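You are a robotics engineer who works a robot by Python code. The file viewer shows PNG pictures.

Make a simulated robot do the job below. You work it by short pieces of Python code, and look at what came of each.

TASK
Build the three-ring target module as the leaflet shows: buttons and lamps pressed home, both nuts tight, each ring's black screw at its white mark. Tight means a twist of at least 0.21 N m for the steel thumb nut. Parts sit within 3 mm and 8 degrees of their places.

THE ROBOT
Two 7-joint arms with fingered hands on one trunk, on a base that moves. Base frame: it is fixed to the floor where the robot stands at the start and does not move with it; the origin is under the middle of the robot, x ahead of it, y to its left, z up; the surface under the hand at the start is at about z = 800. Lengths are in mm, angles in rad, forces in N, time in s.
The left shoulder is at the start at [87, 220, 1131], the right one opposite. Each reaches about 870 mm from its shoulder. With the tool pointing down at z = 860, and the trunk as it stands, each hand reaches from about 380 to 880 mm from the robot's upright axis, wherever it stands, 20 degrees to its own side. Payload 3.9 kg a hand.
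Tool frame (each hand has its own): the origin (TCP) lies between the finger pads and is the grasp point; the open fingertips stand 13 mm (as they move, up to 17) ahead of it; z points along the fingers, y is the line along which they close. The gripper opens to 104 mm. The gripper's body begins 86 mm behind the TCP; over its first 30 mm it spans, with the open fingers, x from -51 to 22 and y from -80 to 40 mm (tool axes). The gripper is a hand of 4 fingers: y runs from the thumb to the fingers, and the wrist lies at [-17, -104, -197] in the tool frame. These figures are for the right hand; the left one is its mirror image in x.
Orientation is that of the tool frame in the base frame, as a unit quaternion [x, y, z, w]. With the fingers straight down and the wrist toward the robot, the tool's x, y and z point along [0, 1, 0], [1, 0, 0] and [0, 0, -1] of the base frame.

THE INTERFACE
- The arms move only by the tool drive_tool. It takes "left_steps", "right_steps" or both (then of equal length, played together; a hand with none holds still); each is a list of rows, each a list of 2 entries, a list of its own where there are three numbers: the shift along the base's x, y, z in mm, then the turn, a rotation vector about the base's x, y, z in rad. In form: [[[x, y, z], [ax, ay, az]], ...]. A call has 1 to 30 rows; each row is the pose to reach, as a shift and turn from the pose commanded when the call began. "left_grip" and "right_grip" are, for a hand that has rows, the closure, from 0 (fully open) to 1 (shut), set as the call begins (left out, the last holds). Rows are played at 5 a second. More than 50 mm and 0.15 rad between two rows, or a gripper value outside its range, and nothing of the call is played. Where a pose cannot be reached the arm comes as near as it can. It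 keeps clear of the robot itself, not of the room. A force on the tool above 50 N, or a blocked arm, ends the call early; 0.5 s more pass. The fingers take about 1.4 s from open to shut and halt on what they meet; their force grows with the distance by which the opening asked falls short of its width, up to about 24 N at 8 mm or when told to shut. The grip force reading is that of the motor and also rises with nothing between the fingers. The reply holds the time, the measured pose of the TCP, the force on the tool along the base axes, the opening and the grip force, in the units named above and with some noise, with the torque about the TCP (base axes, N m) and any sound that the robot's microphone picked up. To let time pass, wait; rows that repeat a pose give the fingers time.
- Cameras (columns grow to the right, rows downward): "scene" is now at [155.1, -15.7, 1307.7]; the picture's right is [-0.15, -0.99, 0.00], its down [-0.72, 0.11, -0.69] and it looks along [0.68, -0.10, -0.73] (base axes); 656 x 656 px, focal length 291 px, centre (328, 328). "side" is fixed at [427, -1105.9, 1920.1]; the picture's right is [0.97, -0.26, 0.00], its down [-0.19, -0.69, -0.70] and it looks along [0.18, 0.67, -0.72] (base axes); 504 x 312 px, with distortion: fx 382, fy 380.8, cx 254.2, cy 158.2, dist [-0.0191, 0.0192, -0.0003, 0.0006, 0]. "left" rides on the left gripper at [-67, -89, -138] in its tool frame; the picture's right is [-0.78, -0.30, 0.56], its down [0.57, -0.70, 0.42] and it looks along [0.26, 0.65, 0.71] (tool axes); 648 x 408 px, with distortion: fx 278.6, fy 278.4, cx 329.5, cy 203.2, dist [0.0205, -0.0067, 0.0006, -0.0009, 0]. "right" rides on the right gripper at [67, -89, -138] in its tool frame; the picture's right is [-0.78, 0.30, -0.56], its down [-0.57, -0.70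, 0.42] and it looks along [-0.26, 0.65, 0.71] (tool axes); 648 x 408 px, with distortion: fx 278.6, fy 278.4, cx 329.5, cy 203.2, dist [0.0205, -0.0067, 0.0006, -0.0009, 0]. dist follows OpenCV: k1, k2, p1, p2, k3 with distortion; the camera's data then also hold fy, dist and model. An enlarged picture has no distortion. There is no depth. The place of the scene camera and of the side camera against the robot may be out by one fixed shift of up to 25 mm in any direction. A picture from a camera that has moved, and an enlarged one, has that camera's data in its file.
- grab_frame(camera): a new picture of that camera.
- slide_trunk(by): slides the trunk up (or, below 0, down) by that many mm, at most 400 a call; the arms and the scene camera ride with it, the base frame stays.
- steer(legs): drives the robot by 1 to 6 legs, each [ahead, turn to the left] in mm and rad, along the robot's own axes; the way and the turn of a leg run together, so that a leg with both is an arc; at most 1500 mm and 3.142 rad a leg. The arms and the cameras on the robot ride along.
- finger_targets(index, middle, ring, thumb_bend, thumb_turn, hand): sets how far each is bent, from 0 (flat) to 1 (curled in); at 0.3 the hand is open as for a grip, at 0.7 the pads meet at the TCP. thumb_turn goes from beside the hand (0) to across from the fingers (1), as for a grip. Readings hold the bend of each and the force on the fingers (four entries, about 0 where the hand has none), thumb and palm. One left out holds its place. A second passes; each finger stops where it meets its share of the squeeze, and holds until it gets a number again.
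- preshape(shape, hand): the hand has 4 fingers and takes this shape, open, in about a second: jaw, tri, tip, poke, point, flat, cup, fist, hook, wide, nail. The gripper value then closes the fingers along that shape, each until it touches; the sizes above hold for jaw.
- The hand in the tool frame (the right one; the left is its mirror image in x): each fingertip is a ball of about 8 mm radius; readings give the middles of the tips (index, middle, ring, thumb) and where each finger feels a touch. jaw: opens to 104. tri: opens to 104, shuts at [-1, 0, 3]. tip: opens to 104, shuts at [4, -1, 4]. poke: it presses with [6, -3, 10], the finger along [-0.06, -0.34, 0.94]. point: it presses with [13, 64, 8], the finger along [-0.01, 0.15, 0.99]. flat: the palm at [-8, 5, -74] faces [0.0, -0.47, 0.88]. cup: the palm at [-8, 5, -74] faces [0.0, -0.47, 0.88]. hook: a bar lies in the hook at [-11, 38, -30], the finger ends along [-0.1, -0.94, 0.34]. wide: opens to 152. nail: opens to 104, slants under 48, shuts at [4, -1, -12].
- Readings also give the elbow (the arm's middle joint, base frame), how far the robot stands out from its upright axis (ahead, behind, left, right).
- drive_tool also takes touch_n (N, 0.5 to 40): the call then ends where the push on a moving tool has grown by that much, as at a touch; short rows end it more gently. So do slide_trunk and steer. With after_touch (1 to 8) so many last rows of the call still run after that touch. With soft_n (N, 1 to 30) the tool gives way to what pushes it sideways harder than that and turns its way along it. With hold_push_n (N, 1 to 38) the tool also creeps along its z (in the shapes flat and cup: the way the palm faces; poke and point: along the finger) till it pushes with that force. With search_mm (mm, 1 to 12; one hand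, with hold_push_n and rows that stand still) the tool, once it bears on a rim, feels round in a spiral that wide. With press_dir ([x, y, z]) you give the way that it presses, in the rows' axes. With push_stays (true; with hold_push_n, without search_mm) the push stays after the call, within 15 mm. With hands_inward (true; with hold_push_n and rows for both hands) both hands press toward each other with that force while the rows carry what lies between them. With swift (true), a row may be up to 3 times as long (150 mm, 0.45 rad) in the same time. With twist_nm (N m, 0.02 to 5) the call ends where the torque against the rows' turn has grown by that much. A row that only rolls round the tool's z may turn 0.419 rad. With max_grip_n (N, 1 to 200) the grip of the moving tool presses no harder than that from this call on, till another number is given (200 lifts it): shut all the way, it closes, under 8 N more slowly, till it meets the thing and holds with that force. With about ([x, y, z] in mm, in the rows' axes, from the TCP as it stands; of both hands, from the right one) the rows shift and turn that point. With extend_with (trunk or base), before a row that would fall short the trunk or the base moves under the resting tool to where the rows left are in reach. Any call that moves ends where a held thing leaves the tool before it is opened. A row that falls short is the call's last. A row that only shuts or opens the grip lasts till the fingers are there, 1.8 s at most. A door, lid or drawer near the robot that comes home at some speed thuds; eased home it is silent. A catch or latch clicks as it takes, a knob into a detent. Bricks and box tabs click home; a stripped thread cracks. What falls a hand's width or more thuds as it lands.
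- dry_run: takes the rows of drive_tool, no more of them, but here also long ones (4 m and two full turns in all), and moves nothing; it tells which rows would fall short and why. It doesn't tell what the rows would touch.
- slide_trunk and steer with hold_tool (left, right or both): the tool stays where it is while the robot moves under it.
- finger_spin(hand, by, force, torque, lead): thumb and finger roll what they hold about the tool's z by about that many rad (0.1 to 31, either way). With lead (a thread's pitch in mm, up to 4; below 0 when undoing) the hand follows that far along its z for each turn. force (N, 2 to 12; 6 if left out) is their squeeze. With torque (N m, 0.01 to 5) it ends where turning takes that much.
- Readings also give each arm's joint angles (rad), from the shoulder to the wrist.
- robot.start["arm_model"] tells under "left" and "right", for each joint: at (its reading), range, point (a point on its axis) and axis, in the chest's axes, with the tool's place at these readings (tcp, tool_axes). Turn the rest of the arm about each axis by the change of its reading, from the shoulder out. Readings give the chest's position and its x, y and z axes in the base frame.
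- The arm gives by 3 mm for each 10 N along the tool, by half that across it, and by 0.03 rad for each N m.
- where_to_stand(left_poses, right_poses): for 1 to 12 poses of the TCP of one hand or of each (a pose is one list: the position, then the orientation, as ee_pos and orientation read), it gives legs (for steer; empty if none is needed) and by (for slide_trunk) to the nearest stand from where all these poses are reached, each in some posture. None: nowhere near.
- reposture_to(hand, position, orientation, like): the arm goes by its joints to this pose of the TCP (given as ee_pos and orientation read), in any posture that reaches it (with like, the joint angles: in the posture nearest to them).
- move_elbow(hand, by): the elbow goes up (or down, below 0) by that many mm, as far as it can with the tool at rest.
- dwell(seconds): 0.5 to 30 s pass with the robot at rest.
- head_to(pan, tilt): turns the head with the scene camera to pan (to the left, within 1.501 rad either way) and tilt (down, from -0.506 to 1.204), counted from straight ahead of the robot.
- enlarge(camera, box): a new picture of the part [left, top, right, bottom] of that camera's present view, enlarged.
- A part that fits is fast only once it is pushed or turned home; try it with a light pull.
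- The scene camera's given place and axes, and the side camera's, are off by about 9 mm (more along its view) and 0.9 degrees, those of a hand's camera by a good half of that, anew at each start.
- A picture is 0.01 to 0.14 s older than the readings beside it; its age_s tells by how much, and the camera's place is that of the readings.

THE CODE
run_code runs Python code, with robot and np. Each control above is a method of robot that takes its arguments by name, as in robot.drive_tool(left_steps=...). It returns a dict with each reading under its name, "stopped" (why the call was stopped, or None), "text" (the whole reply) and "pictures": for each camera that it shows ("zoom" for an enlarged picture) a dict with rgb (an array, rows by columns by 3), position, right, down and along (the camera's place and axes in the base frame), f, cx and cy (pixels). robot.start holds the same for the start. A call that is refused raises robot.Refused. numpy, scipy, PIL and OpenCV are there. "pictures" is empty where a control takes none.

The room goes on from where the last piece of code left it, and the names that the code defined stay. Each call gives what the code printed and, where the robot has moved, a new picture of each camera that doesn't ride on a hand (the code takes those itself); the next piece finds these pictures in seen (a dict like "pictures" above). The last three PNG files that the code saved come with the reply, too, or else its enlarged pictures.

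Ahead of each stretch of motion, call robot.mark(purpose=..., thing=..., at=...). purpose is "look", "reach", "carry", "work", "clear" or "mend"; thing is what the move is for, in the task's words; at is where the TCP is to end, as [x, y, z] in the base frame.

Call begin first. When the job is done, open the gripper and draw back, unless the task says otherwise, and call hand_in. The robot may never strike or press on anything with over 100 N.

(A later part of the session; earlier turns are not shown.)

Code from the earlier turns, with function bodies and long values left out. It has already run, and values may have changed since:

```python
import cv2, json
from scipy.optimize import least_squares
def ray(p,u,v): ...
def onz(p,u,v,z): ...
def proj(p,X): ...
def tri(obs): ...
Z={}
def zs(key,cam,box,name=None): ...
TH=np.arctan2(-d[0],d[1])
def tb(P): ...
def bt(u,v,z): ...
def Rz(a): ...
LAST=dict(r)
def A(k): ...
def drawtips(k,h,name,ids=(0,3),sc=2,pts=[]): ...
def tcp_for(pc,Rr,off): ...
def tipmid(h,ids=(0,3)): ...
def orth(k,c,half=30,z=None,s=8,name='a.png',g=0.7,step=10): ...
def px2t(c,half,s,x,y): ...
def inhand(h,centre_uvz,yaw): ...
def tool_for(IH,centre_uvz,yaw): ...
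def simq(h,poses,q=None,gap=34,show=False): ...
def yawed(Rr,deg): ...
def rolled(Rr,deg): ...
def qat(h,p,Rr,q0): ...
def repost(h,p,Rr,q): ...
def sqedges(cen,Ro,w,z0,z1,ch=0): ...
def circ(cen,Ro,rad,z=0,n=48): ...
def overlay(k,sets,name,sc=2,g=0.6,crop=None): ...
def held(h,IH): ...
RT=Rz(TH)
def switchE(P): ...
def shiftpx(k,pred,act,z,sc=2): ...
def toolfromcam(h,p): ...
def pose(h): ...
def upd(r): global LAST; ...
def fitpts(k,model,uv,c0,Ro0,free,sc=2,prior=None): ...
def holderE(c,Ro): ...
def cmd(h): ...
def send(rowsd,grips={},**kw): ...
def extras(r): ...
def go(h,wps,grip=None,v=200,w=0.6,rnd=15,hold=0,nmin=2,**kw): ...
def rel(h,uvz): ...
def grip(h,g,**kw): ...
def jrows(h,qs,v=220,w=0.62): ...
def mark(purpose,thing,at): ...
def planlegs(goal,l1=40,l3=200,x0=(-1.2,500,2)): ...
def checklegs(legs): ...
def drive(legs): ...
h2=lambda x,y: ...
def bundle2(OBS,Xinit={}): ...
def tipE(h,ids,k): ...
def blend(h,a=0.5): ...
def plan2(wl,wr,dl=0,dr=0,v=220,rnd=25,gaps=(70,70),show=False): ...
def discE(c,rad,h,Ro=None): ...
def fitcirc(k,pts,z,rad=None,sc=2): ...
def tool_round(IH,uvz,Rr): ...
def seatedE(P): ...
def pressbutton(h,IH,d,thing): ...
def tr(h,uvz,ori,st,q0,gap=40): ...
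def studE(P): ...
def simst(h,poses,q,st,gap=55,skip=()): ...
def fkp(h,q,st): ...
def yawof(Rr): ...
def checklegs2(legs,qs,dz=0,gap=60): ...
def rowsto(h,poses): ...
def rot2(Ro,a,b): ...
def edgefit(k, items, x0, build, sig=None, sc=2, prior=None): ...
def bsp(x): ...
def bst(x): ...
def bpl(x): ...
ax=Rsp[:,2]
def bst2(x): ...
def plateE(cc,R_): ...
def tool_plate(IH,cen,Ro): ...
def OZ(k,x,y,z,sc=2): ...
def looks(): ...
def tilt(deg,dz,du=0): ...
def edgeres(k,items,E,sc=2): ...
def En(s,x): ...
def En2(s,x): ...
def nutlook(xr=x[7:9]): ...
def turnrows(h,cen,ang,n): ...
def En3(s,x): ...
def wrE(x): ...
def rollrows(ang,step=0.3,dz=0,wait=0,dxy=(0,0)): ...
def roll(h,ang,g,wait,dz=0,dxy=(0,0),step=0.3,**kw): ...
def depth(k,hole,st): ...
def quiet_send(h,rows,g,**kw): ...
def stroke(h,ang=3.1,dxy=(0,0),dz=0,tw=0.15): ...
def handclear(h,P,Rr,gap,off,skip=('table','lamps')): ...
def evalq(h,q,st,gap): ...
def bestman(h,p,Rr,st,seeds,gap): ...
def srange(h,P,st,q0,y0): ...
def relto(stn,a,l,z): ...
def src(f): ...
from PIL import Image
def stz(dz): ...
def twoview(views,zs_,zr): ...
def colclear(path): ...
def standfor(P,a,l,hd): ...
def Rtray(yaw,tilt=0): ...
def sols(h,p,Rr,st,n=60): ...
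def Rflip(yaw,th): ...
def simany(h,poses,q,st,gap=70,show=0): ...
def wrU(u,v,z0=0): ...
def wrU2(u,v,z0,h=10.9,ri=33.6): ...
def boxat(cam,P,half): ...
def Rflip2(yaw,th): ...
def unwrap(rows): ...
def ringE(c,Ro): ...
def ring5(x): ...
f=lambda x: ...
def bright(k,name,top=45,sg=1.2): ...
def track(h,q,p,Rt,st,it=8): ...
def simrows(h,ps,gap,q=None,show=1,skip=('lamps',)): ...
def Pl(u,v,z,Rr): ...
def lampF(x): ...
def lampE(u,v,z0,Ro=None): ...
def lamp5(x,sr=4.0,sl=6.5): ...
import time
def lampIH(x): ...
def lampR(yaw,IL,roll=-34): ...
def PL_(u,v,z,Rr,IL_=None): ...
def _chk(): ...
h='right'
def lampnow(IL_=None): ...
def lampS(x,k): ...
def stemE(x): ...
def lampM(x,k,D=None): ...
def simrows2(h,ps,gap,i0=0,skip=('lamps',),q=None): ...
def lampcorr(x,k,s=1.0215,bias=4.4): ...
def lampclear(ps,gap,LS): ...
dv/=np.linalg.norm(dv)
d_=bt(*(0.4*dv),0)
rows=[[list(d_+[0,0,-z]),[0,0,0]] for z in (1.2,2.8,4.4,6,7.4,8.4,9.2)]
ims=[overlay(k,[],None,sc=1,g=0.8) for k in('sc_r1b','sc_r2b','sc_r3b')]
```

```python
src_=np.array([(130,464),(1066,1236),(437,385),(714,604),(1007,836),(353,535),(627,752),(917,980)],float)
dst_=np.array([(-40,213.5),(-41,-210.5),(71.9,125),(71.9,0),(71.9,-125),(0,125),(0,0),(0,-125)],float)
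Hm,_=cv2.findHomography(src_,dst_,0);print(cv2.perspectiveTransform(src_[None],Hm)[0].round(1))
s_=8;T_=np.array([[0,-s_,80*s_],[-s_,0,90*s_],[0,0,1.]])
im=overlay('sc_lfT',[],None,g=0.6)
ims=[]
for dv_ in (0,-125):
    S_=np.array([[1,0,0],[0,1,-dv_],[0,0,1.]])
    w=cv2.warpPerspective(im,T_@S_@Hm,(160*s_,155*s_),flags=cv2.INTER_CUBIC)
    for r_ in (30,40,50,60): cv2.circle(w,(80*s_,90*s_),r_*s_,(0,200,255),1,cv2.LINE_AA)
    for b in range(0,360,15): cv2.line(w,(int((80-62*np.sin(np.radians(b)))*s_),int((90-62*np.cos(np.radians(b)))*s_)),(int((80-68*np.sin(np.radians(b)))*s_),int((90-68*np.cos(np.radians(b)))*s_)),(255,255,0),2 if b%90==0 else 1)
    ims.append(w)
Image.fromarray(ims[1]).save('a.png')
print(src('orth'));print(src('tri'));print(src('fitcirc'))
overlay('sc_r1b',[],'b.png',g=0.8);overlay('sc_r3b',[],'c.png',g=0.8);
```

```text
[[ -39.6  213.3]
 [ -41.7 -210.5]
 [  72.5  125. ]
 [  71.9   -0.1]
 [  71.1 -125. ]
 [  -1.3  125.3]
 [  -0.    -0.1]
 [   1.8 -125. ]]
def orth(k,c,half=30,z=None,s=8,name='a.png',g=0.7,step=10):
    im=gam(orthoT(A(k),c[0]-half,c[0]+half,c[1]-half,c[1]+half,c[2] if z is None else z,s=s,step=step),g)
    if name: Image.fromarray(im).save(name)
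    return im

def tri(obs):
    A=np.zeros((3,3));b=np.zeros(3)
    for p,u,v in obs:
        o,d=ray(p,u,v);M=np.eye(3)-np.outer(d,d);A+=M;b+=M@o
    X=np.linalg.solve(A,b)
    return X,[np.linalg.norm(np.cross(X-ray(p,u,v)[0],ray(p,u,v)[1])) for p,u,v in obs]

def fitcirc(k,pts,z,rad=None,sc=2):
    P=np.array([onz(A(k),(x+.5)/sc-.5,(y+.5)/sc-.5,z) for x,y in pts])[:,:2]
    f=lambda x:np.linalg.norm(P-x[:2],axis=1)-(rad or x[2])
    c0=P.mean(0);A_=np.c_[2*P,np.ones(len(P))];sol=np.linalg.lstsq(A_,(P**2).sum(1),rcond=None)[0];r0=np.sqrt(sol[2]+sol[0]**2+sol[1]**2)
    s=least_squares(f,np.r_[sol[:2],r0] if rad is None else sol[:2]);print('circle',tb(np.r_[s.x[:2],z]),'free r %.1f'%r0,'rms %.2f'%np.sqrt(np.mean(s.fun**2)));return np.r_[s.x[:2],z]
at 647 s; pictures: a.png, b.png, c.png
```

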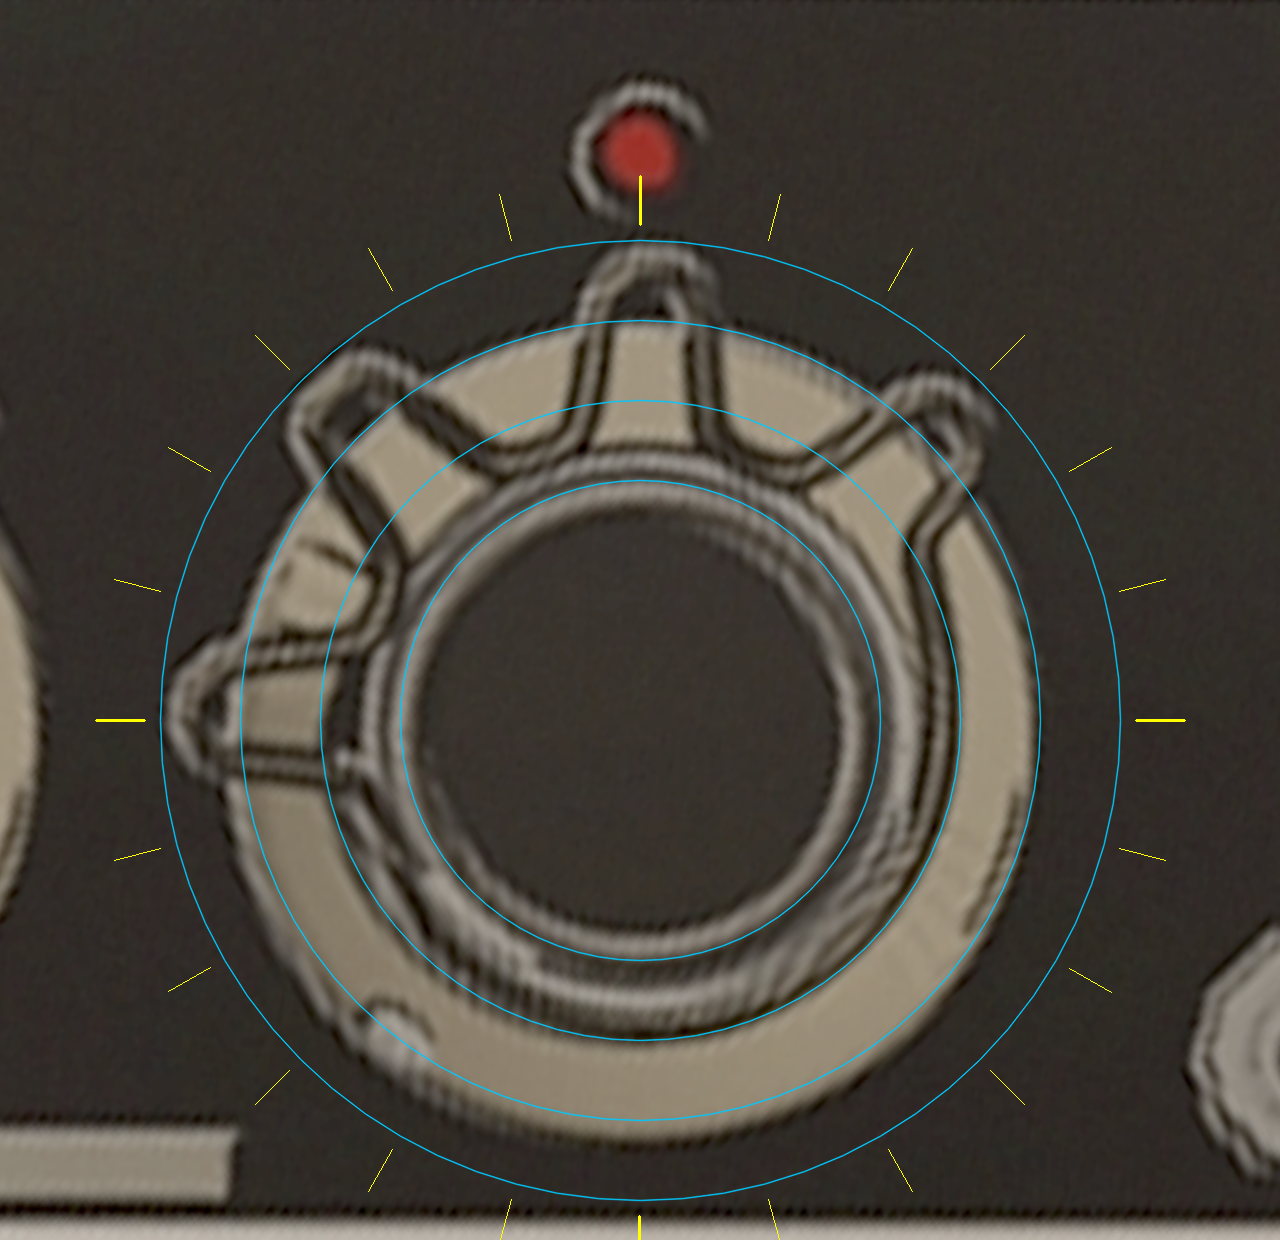

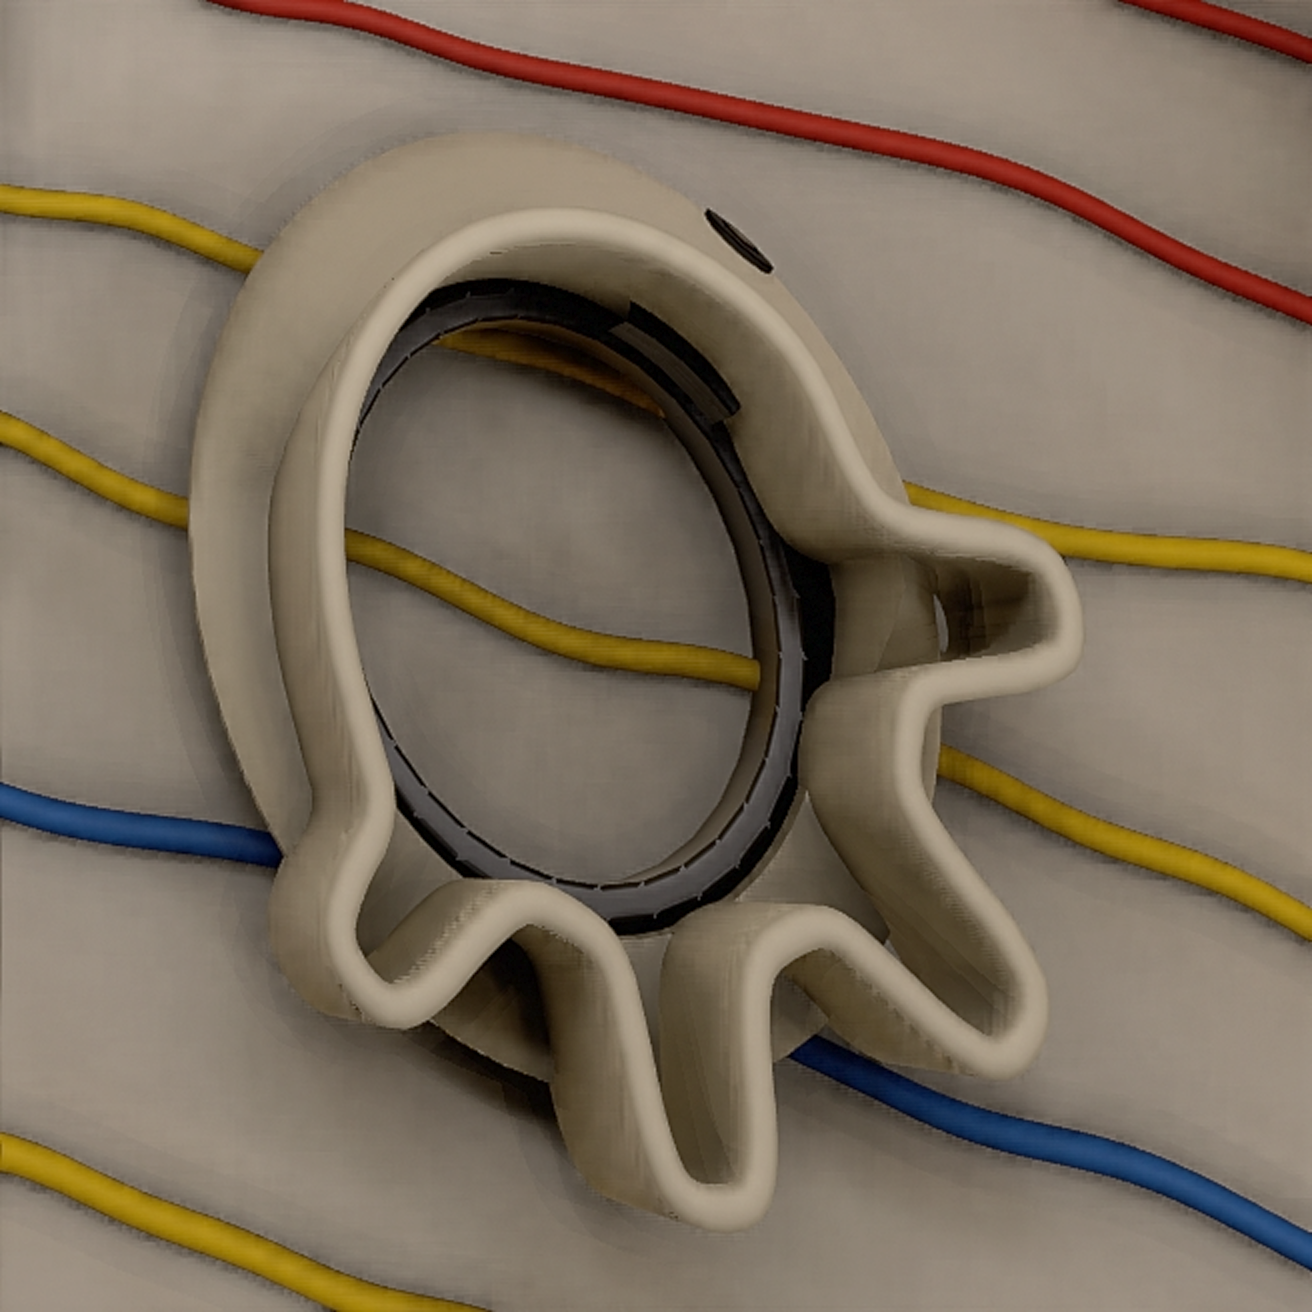

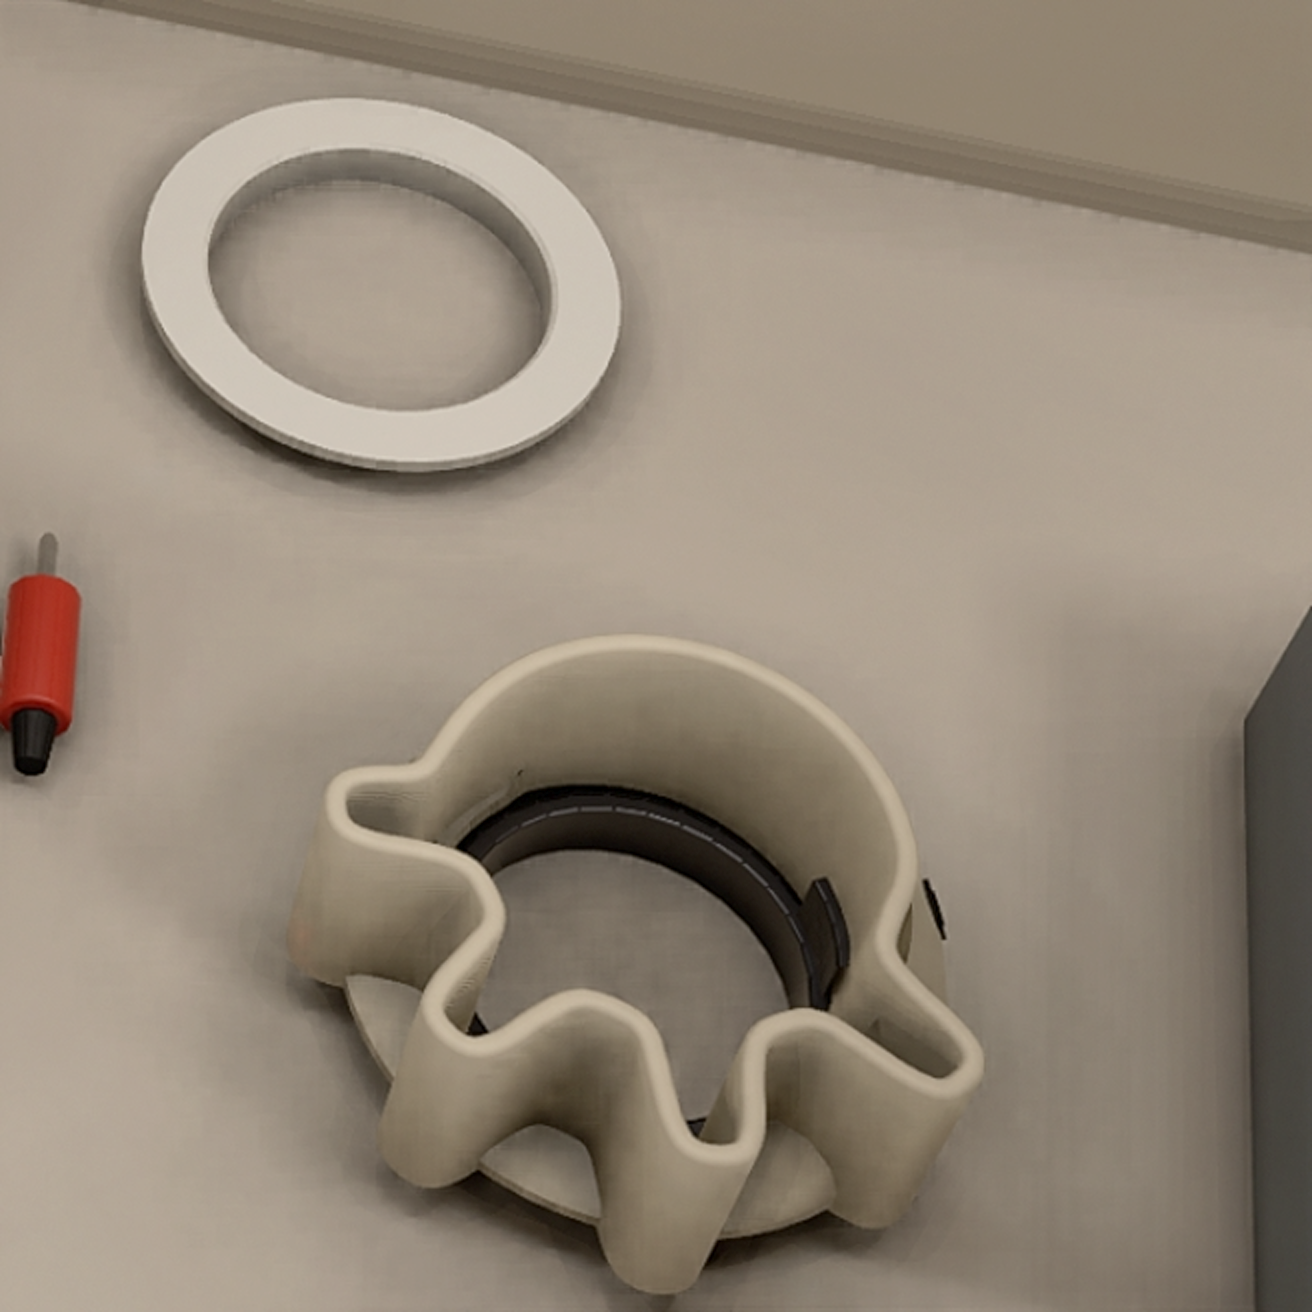

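```python
from scipy.interpolate import splprep,splev
def cdist(P,Q):
    a=Q[:-1];d=Q[1:]-a;t=np.clip(((P[:,None]-a)*d).sum(2)/(d*d).sum(1),0,1);e=P[:,None]-(a+t[...,None]*d);i=(e*e).sum(2).argmin(1);n=np.arange(len(P))
    ee=e[n,i];dd=d[i];return np.sign(dd[:,0]*ee[:,1]-dd[:,1]*ee[:,0])*np.linalg.norm(ee,axis=1)
def pj(k,P,q=None): return (proj(A(k) if q is None else q,P)+.5)*2-.5
PB={'sc_r1b':dict(bot=[(668,425),(705,480),(735,550),(750,620),(753,700),(740,780),(705,835),(660,870)],top=[(400,345),(440,323),(490,314),(545,320),(600,340),(745,520),(768,600),(777,680),(768,760),(735,825),(680,872),(615,887),(550,880),(490,855),(435,805),(395,750)],
 rim=[(560,224),(620,235),(690,272),(760,325),(815,385),(855,460),(890,515),(950,532),(1020,545),(1058,575),(1067,625),(1050,663),(990,676),(930,685),(910,715),(908,770),(925,830),(970,895),(1015,965),(1030,1010),(1015,1050),(985,1055),(935,1018),(885,965),(845,930),(805,924),(770,948),(755,1000),(757,1080),(760,1150),(750,1195),(720,1212),(688,1190),(665,1130),(645,1060),(622,980),(590,930),(545,902),(505,920),(460,965),(415,1003),(385,1005),(355,980),(342,925),(355,860),(378,810),(372,750),(350,680),(333,590),(330,500),(345,410),(375,335),(420,280),(480,240)]),
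'sc_r1c':dict(bot=[(455,440),(500,415),(560,404),(620,413),(812,640),(815,700),(805,770),(780,820)],top=[(405,590),(405,520),(430,455),(475,405),(535,380),(600,378),(680,403),(750,455),(800,520),(830,600),(838,690),(825,770),(790,830),(735,858),(550,845),(500,795)],
 rim=[(640,234),(720,250),(800,295),(870,365),(925,450),(955,530),(955,600),(955,660),(985,710),(1040,765),(1085,815),(1092,850),(1070,880),(1030,875),(975,840),(920,805),(880,798),(848,828),(840,880),(852,950),(860,1010),(845,1045),(810,1047),(775,1020),(745,960),(715,885),(680,842),(635,824),(595,845),(560,895),(520,933),(490,935),(458,905),(450,860),(470,800),(495,745),(485,685),(450,640),(400,625),(340,622),(295,605),(273,565),(290,528),(335,510),(372,485),(390,430),(415,360),(460,300),(520,258),(580,238)]),
'sc_r3b':dict(bot=[(497,875),(545,854),(600,848),(660,862),(720,895),(765,945),(788,1000)],top=[(490,845),(540,818),(595,808),(660,818),(725,848),(775,895),(803,950),(812,1000)],
 rim=[(635,643),(700,652),(770,686),(830,737),(880,800),(907,865),(897,910),(885,945),(915,990),(955,1030),(973,1062),(950,1088),(910,1078),(860,1040),(810,1017),(770,1030),(754,1070),(753,1120),(738,1150),(705,1155),(680,1125),(660,1065),(635,1020),(585,997),(545,1010),(505,1040),(470,1047),(440,1025),(432,995),(460,960),(493,925),(485,880),(450,855),(400,845),(355,835),(335,803),(350,777),(390,772),(425,765),(450,727),(500,680),(565,650)]),
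'sc_r3c':dict(bot=[(410,550),(470,535),(540,541),(620,570),(700,622),(760,690),(790,760)],top=[(440,503),(510,485),(590,493),(680,530),(760,590),(815,665),(838,740),(830,800)],
 rim=[(610,273),(700,287),(800,327),(890,388),(970,470),(1018,560),(1030,630),(1010,690),(960,720),(915,745),(908,785),(932,850),(948,905),(925,925),(885,915),(845,870),(800,805),(755,760),(695,740),(655,762),(615,805),(580,824),(540,810),(510,770),(522,715),(543,670),(525,625),(470,588),(400,573),(330,570),(295,535),(297,500),(345,482),(410,474),(440,445),(425,400),(375,355),(325,315),(310,285),(335,260),(385,275),(440,297),(490,288),(550,276)]),
'sc_r2c':dict(bot=[(400,413),(470,430),(550,475),(630,545),(700,635),(745,740),(752,840),(738,910)],top=[(385,400),(440,392),(530,408),(620,462),(710,552),(780,660),(812,780),(808,870),(785,935)],
 rim=[(1075,800),(1062,700),(1020,600),(960,500),(900,410),(882,360),(886,290),(862,232),(815,203),(778,225),(745,280),(705,308),(660,295),(620,260),(575,185),(530,110),(490,80),(455,88),(448,130),(475,210),(488,275),(465,308),(425,318),(375,295),(310,250),(260,225),(230,245),(228,290),(265,340),(330,395),(380,450),(395,510),(380,552),(320,570),(268,585),(250,620),(265,675),(320,710),(400,712),(460,730),(510,785),(560,870),(640,945),(740,995),(850,1025),(950,1020),(1020,980),(1062,900)])}
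KS=list(PB);QS={k:A(k) for k in KS}
c0_={'1':(510,-155),'2':(617,-322),'3':(818,-122)}
def fcol(x):
    r=[]
    for i,k in enumerate(KS):
        c_=bt(x[2+2*i],x[3+2*i],800)
        r+=[cdist(np.array(PB[k]['bot'],float),pj(k,circ(c_,RT,x[0],0,96),QS[k])),cdist(np.array(PB[k]['top'],float),pj(k,circ(c_,RT,x[0],x[1],96),QS[k]))]
    return np.concatenate(r)
s_=least_squares(fcol,np.r_[30,15,np.ravel([c0_[k[4]] for k in KS])],loss='soft_l1',f_scale=3);print(s_.x,np.sqrt(np.mean(s_.fun**2)));xcol=s_.x
CEN={k:xcol[2+2*i:4+2*i] for i,k in enumerate(KS)}
import matplotlib;matplotlib.use('Agg');import matplotlib.pyplot as plt
fig,ax=plt.subplots(2,3,figsize=(16,11))
for j,z in enumerate((850,860,870)):
    for i,ks_ in enumerate((('sc_r1b','sc_r1c'),('sc_r3b','sc_r3c'))):
        for k in ks_:
            P=np.array([OZ(k,*p_,z)[:2] for p_ in PB[k]['rim']])-CEN[k];ax[i,j].plot(-P[:,1],P[:,0],'.-')
        ax[i,j].set_aspect('equal');ax[i,j].grid();ax[i,j].set_title(str(z))
fig.tight_layout();fig.savefig('a.png',dpi=85)
```

```text
[  30.34   13.67  520.64 -147.94  517.35 -147.24  830.82 -117.67  827.34 -116.43  614.15 -319.43] 2.9989074000861966
Traceback (most recent call last):
  File "code332", line 26, in <module>
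    import matplotlib;matplotlib.use('Agg');import matplotlib.pyplot as plt
    ^^^^^^^^^^^^^^^^^
ModuleNotFoundError: No module named 'matplotlib'
at 647 s; pictures: none, as the robot has not moved
```

```python
def rimpts(k,zf,cen):
    # intersect the picked rays with the tilted plane z = z0 + a du + b dv
    out=[]
    for p_ in PB[k]['rim']:
        z=zf[0]
        for _ in range(3):
            P=tb(onz(QS[k],(p_[0]+.5)/2-.5,(p_[1]+.5)/2-.5,z));d=P[:2]-cen;z=zf[0]+zf[1]*d[0]+zf[2]*d[1]
        out.append(np.r_[d,z-800])
    return np.array(out)
def spl(P,n=500):
    P=np.vstack([P,P[:1]]);tck,_=splprep(P.T,s=0,per=True);return np.array(splev(np.linspace(0,1,n),tck)).T
for a_,b_ in (('sc_r1b','sc_r1c'),('sc_r3b','sc_r3c')):
    def f_(x):
        Q=spl(rimpts(a_,x[:3],CEN[a_]))[:,:2];P=rimpts(b_,x[:3],CEN[b_])[:,:2]
        t=np.radians(x[3]);P=P@np.array([[np.cos(t),np.sin(t)],[-np.sin(t),np.cos(t)]])
        return np.r_[cdist(P,Q),x[3]/1.0]
    s_=least_squares(f_,[860,0,0,0],x_scale=[1,.02,.02,1]);print(a_,s_.x,np.sqrt(np.mean(s_.fun**2)))
    globals()['zf'+a_[4]]=s_.x
def draw(curves,name,s=9,half=70):
    im=np.full((2*half*s,2*half*s,3),255,np.uint8);f=lambda P:np.round(np.c_[(half-P[:,1])*s,(half-P[:,0])*s]).astype(np.int32)
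    for g_ in range(-half,half+1,10):
        c=(150,150,150) if g_==0 else (225,225,225);cv2.line(im,((half+g_)*s,0),((half+g_)*s,2*half*s),c);cv2.line(im,(0,(half+g_)*s),(2*half*s,(half+g_)*s),c)
    cols=[(220,0,0),(0,140,0),(0,0,230),(200,120,0),(150,0,150),(0,150,150)]
    for j,P in enumerate(curves): cv2.polylines(im,[f(np.array(P))],False,cols[j%6],1,cv2.LINE_AA)
    Image.fromarray(im).save(name)
draw([spl(rimpts(k,zf1 if k[4]=='1' else zf3,CEN[k])) for k in KS[:4]],'a.png')
print('screw r1',tb(tri([(QS['sc_r1b'],369.7,120),(QS['sc_r1c'],484,250)])[0]))
```

```text
sc_r1b [855.89   0.01   0.01   0.3 ] 0.43304180281277077
sc_r3b [854.8   -0.02   0.    -0.36] 0.6994523724951236
screw r1 [ 564.53 -168.81  823.88]
at 647 s; pictures: a.png
```

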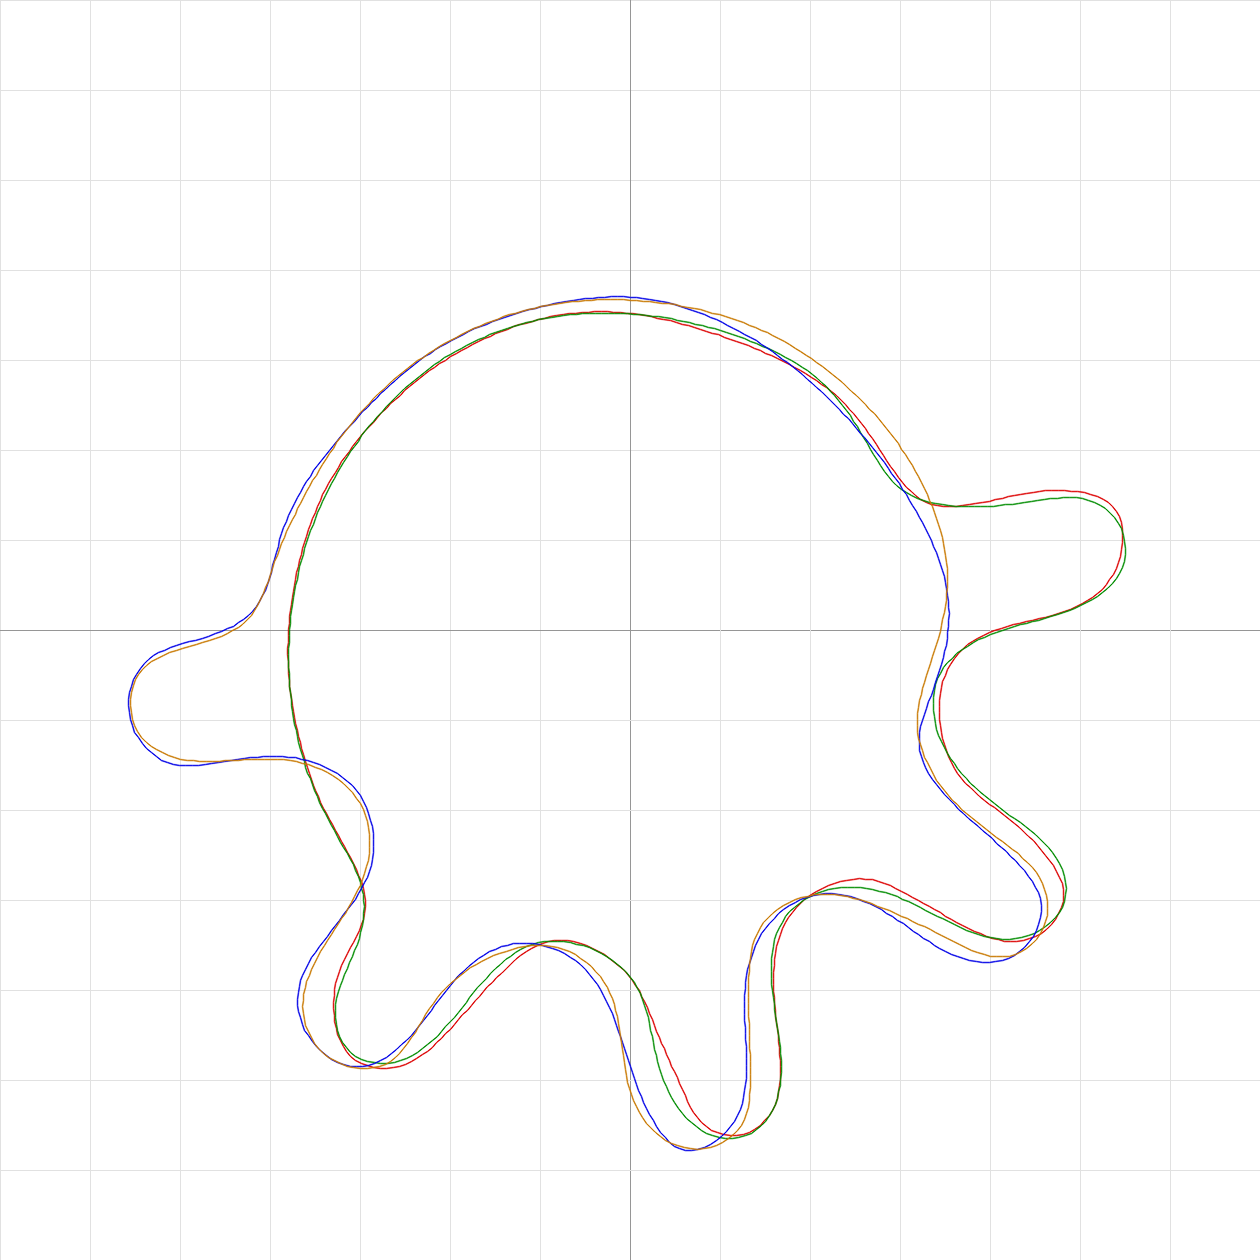

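```python
def R2(a): a=np.radians(a);return np.array([[np.cos(a),-np.sin(a)],[np.sin(a),np.cos(a)]])
P0_=rimpts('sc_r1b',[855.5,0,0],CEN['sc_r1b']);P0_[:,:2]=P0_[:,:2]@R2(170).T
M0=spl(P0_,2000);sl_=np.r_[0,np.cumsum(np.linalg.norm(np.diff(M0,axis=0),axis=1))];NM=72
M0=np.array([np.interp(np.linspace(0,sl_[-1],NM,endpoint=False),sl_,M0[:,i]) for i in range(3)]).T
tn=np.roll(M0,-1,0)-np.roll(M0,1,0);Nn=np.c_[tn[:,1],-tn[:,0]];Nn/=np.linalg.norm(Nn,axis=1)[:,None]
from scipy.interpolate import CubicSpline
BAS=CubicSpline(np.arange(NM+1),np.vstack([np.eye(NM),np.eye(NM)[:1]]),bc_type='periodic')(np.linspace(0,NM,433))
ang=np.arctan2(M0[:,1],M0[:,0]);ZB=np.c_[np.ones(NM),np.cos(ang),np.sin(ang),np.cos(2*ang),np.sin(2*ang),np.cos(3*ang),np.sin(3*ang)]
y0_={'1':-170,'2':25,'3':142}
def unp(x):
    M=np.c_[M0[:,:2]+Nn*x[:NM,None],ZB@x[NM:NM+7]];return BAS@M,x[NM+7:NM+9],x[NM+9:].reshape(-1,3)
def W3(M,u,v,yaw,z=800): return bt(u,v,z)+M@Rz(TH+np.radians(yaw)).T
def fj(x):
    M,cc,ps_=unp(x);r=[]
    for k,p_ in zip(KS,ps_):
        c_=bt(p_[0],p_[1],800)
        r+=[cdist(np.array(PB[k]['rim'],float),pj(k,W3(M,*p_),QS[k]))/3,cdist(np.array(PB[k]['bot'],float),pj(k,circ(c_,RT,cc[0],0,96),QS[k]))/3,cdist(np.array(PB[k]['top'],float),pj(k,circ(c_,RT,cc[0],cc[1],96),QS[k]))/2]
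    r+=[x[:NM]/2.0,(x[:NM]-np.roll(x[:NM],1))/0.7,x[NM+1:NM+7]/2,[(ps_[0,2]+170)/0.05]]
    return np.concatenate(r)
x0=np.r_[np.zeros(NM),55.5,np.zeros(6),xcol[:2],np.ravel([np.r_[CEN[k],y0_[k[4]]] for k in KS])]
# coarse heading of ring 2 first
best=min(range(-20,70,3),key=lambda a:np.abs(cdist(np.array(PB['sc_r2c']['rim'],float),pj('sc_r2c',W3(BAS@M0,*CEN['sc_r2c'],a),QS['sc_r2c']))).mean());x0[-1]=best;print(best)
t0=time.time();s_=least_squares(fj,x0,loss='soft_l1',x_scale='jac',max_nfev=15);print(time.time()-t0,np.sqrt(np.mean(s_.fun**2)))
RIM,CC,PS_=unp(s_.x);print(s_.x[NM:NM+7],CC);print(dict(zip(KS,PS_)))
rr=np.hypot(RIM[:,0],RIM[:,1]);bb=np.degrees(np.arctan2(RIM[:,1],RIM[:,0]))
for b0 in (90,45,0,-45):
    m_=(np.abs(bb-b0)<20)&(rr>48);print('lobe',b0,np.degrees(np.arctan2(*RIM[m_,:2].mean(0)[::-1])).round(1),rr[m_].max().round(1))
for b0 in (110,125,140,158,180,202,225,247,270,290): i=np.argmin(np.abs((bb-b0+180)%360-180));print(b0,rr[i].round(1),RIM[i,2].round(1),end=' | ')
draw([RIM,circ(np.zeros(3),np.eye(3),CC[0],0,64)],'a.png')
for k,p_,n in ((KS[4],PS_[4],'b.png'),(KS[3],PS_[3],'c.png')): overlay(k,[[W3(RIM,*p_)],[circ(bt(p_[0],p_[1],800),RT,CC[0],z,96) for z in (0,CC[1])],[circ(bt(p_[0],p_[1],800),RT,50.5,z,96) for z in (8,)]],n,g=0.8)
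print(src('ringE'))
```

```text
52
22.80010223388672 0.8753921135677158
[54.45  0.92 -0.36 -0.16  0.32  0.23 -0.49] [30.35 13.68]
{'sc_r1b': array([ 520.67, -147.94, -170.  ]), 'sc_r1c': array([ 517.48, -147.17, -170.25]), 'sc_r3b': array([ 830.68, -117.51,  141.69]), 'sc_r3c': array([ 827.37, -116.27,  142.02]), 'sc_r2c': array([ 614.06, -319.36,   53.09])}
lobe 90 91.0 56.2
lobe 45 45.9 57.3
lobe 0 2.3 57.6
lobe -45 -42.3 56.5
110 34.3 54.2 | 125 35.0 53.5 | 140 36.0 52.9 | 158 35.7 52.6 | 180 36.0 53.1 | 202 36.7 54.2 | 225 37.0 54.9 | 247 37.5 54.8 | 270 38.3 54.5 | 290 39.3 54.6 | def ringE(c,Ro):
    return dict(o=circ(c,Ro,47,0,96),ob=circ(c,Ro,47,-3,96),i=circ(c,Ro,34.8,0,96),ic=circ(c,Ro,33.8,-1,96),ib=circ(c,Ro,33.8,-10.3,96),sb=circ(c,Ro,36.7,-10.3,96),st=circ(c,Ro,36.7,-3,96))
at 647 s; pictures: a.png, b.png, c.png
```

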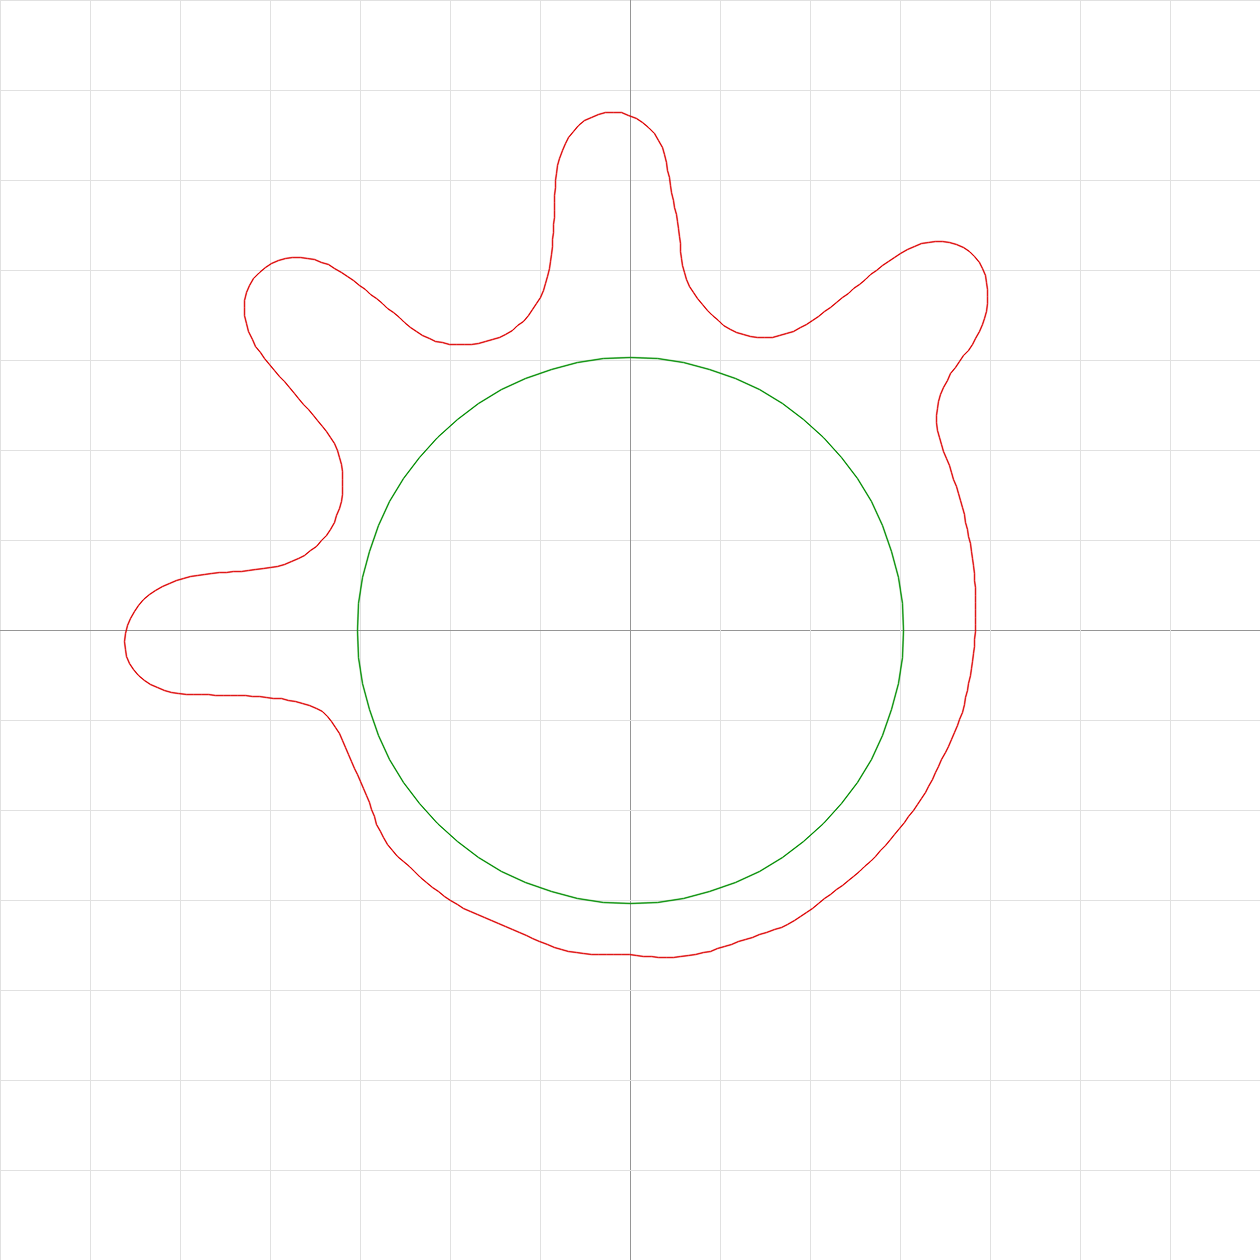

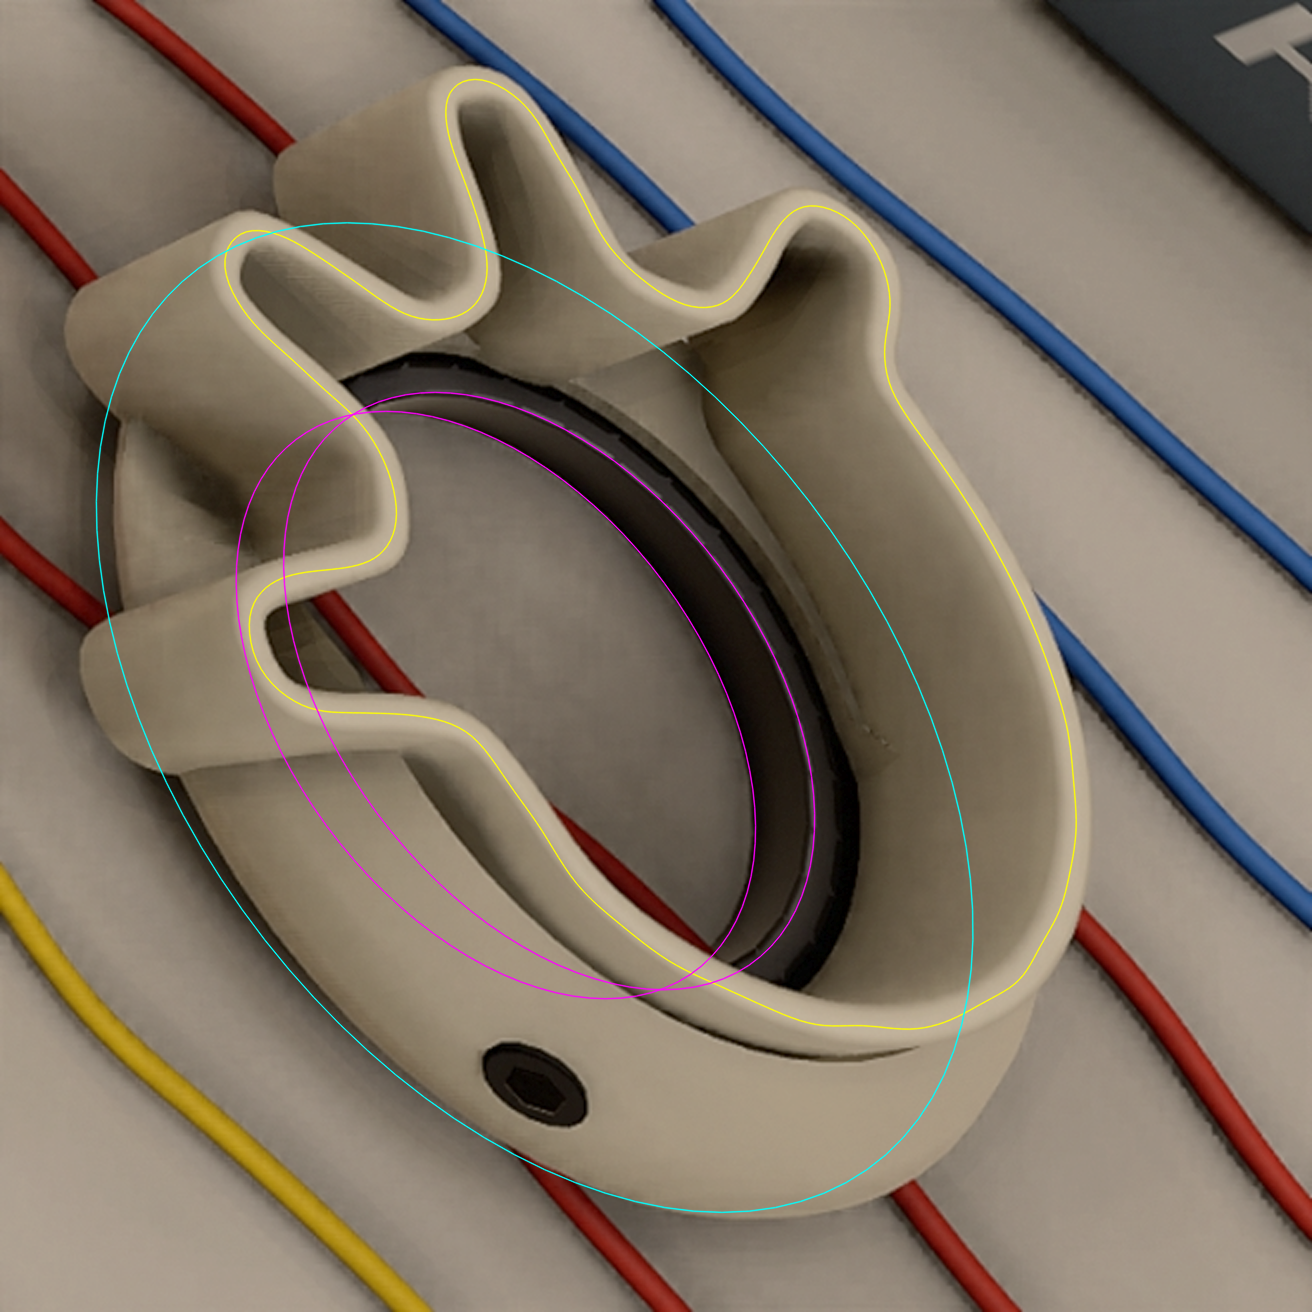

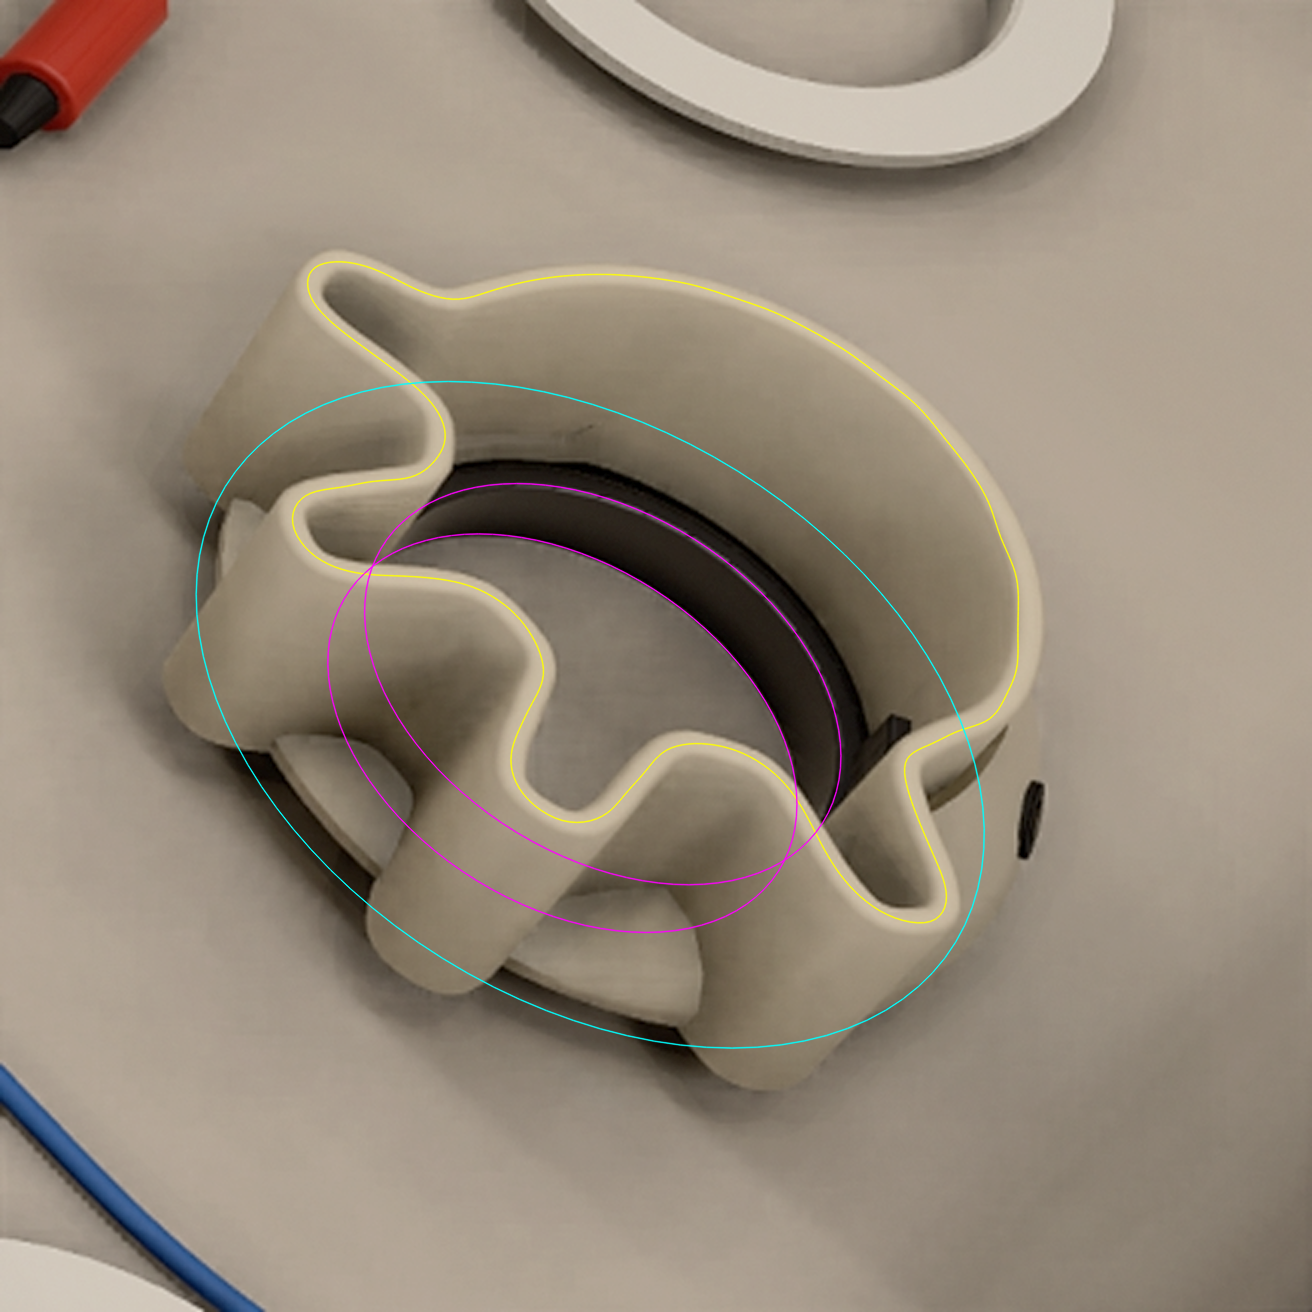

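```python
def toring(P,p_): return (np.array(P)-bt(p_[0],p_[1],800))@Rz(TH+np.radians(p_[2]))
def oncyl(k,p_,x,y,rad):
    o,d=ray(QS[k],(x+.5)/2-.5,(y+.5)/2-.5);o_=toring(o,p_);d_=toring(o+d,p_)-o_
    a=d_[:2]@d_[:2];b=o_[:2]@d_[:2];c=o_[:2]@o_[:2]-rad**2;D=b*b-a*c
    if D<0: return None
    return [(round(np.degrees(np.arctan2(P[1],P[0]))%360),round(P[2],1)) for P in (o_+d_*(-b+s*np.sqrt(D))/a for s in(-1,1))]
PSd=dict(zip(KS,PS_))
for k,pts in (('sc_r2c',[(402,757),(470,860),(560,945),(700,1027),(850,1058),(915,1047)]),('sc_r1b',[(310,410),(275,480),(270,560),(285,680),(312,790)]),('sc_r1c',[(380,400),(345,440),(330,490)]),('sc_r3c',[(1005,730),(975,780),(930,810)])):
    for rad in (38.5,40.5): print(k,rad,[ (lambda t:t and t[0])(oncyl(k,PSd[k],*p_,rad)) for p_ in pts])
SCR={'sc_r1b':(739,241),'sc_r1c':(970,500),'sc_r3b':(936,908),'sc_r3c':(1031,820),'sc_r2c':(534,1084)}
def fs(x): return np.concatenate([pj(k,W3(x[None],*PSd[k]),QS[k])[0]-SCR[k] for k in SCR])
s_=least_squares(fs,[-40,30,25]);SCW=s_.x;print('screw',SCW,np.degrees(np.arctan2(SCW[1],SCW[0])),np.hypot(*SCW[:2]),s_.fun.round())
zs('sd_r2','side',boxat('side',bt(614,-319,830),26));overlay('sd_r2',[],'a.png',g=0.8)
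zs('sd_r1','side',boxat('side',bt(517,-147,830),26));overlay('sd_r1',[],'b.png',g=0.8)
zs('sd_r3','side',boxat('side',bt(827,-116,830),26));overlay('sd_r3',[],'c.png',g=0.8)
print(LAST['trunk travel left (down, up)'],tb(np.array(LAST['chest position'])))
```

```text
sc_r2c 38.5 [(106, np.float64(43.3)), (121, np.float64(42.1)), (136, np.float64(43.0)), (157, np.float64(44.7)), (180, np.float64(46.6)), (177, np.float64(63.4))]
sc_r2c 40.5 [(105, np.float64(47.1)), (120, np.float64(46.2)), (134, np.float64(47.7)), (152, np.float64(51.8)), (166, np.float64(63.3)), (165, np.float64(77.4))]
sc_r1b 38.5 [(247, np.float64(31.1)), (257, np.float64(11.6)), (270, np.float64(9.5)), (289, np.float64(4.3)), (307, np.float64(-11.6))]
sc_r1b 40.5 [(250, np.float64(46.4)), (259, np.float64(25.1)), (271, np.float64(21.5)), (288, np.float64(15.9)), (305, np.float64(1.3))]
sc_r1c 38.5 [None, None, None]
sc_r1c 40.5 [(285, np.float64(43.7)), None, (289, np.float64(9.4))]
sc_r3c 38.5 [(118, np.float64(62.2)), None, (119, np.float64(41.0))]
sc_r3c 40.5 [(108, np.float64(70.8)), (114, np.float64(55.1)), (108, np.float64(50.1))]
screw [-39.76  28.02  28.35] 144.82300034805664 48.638084381126035 [-0. -0.  1.  3. -1.  1. -0. -3. -0.  2.]
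side [234.17 232.99]
side [204.06 195.52]
side [286.63 182.01]
[-764.0, 176.0] [ 298.98 -121.46 1311.3 ]
at 647 s; pictures: a.png, b.png, c.png
```

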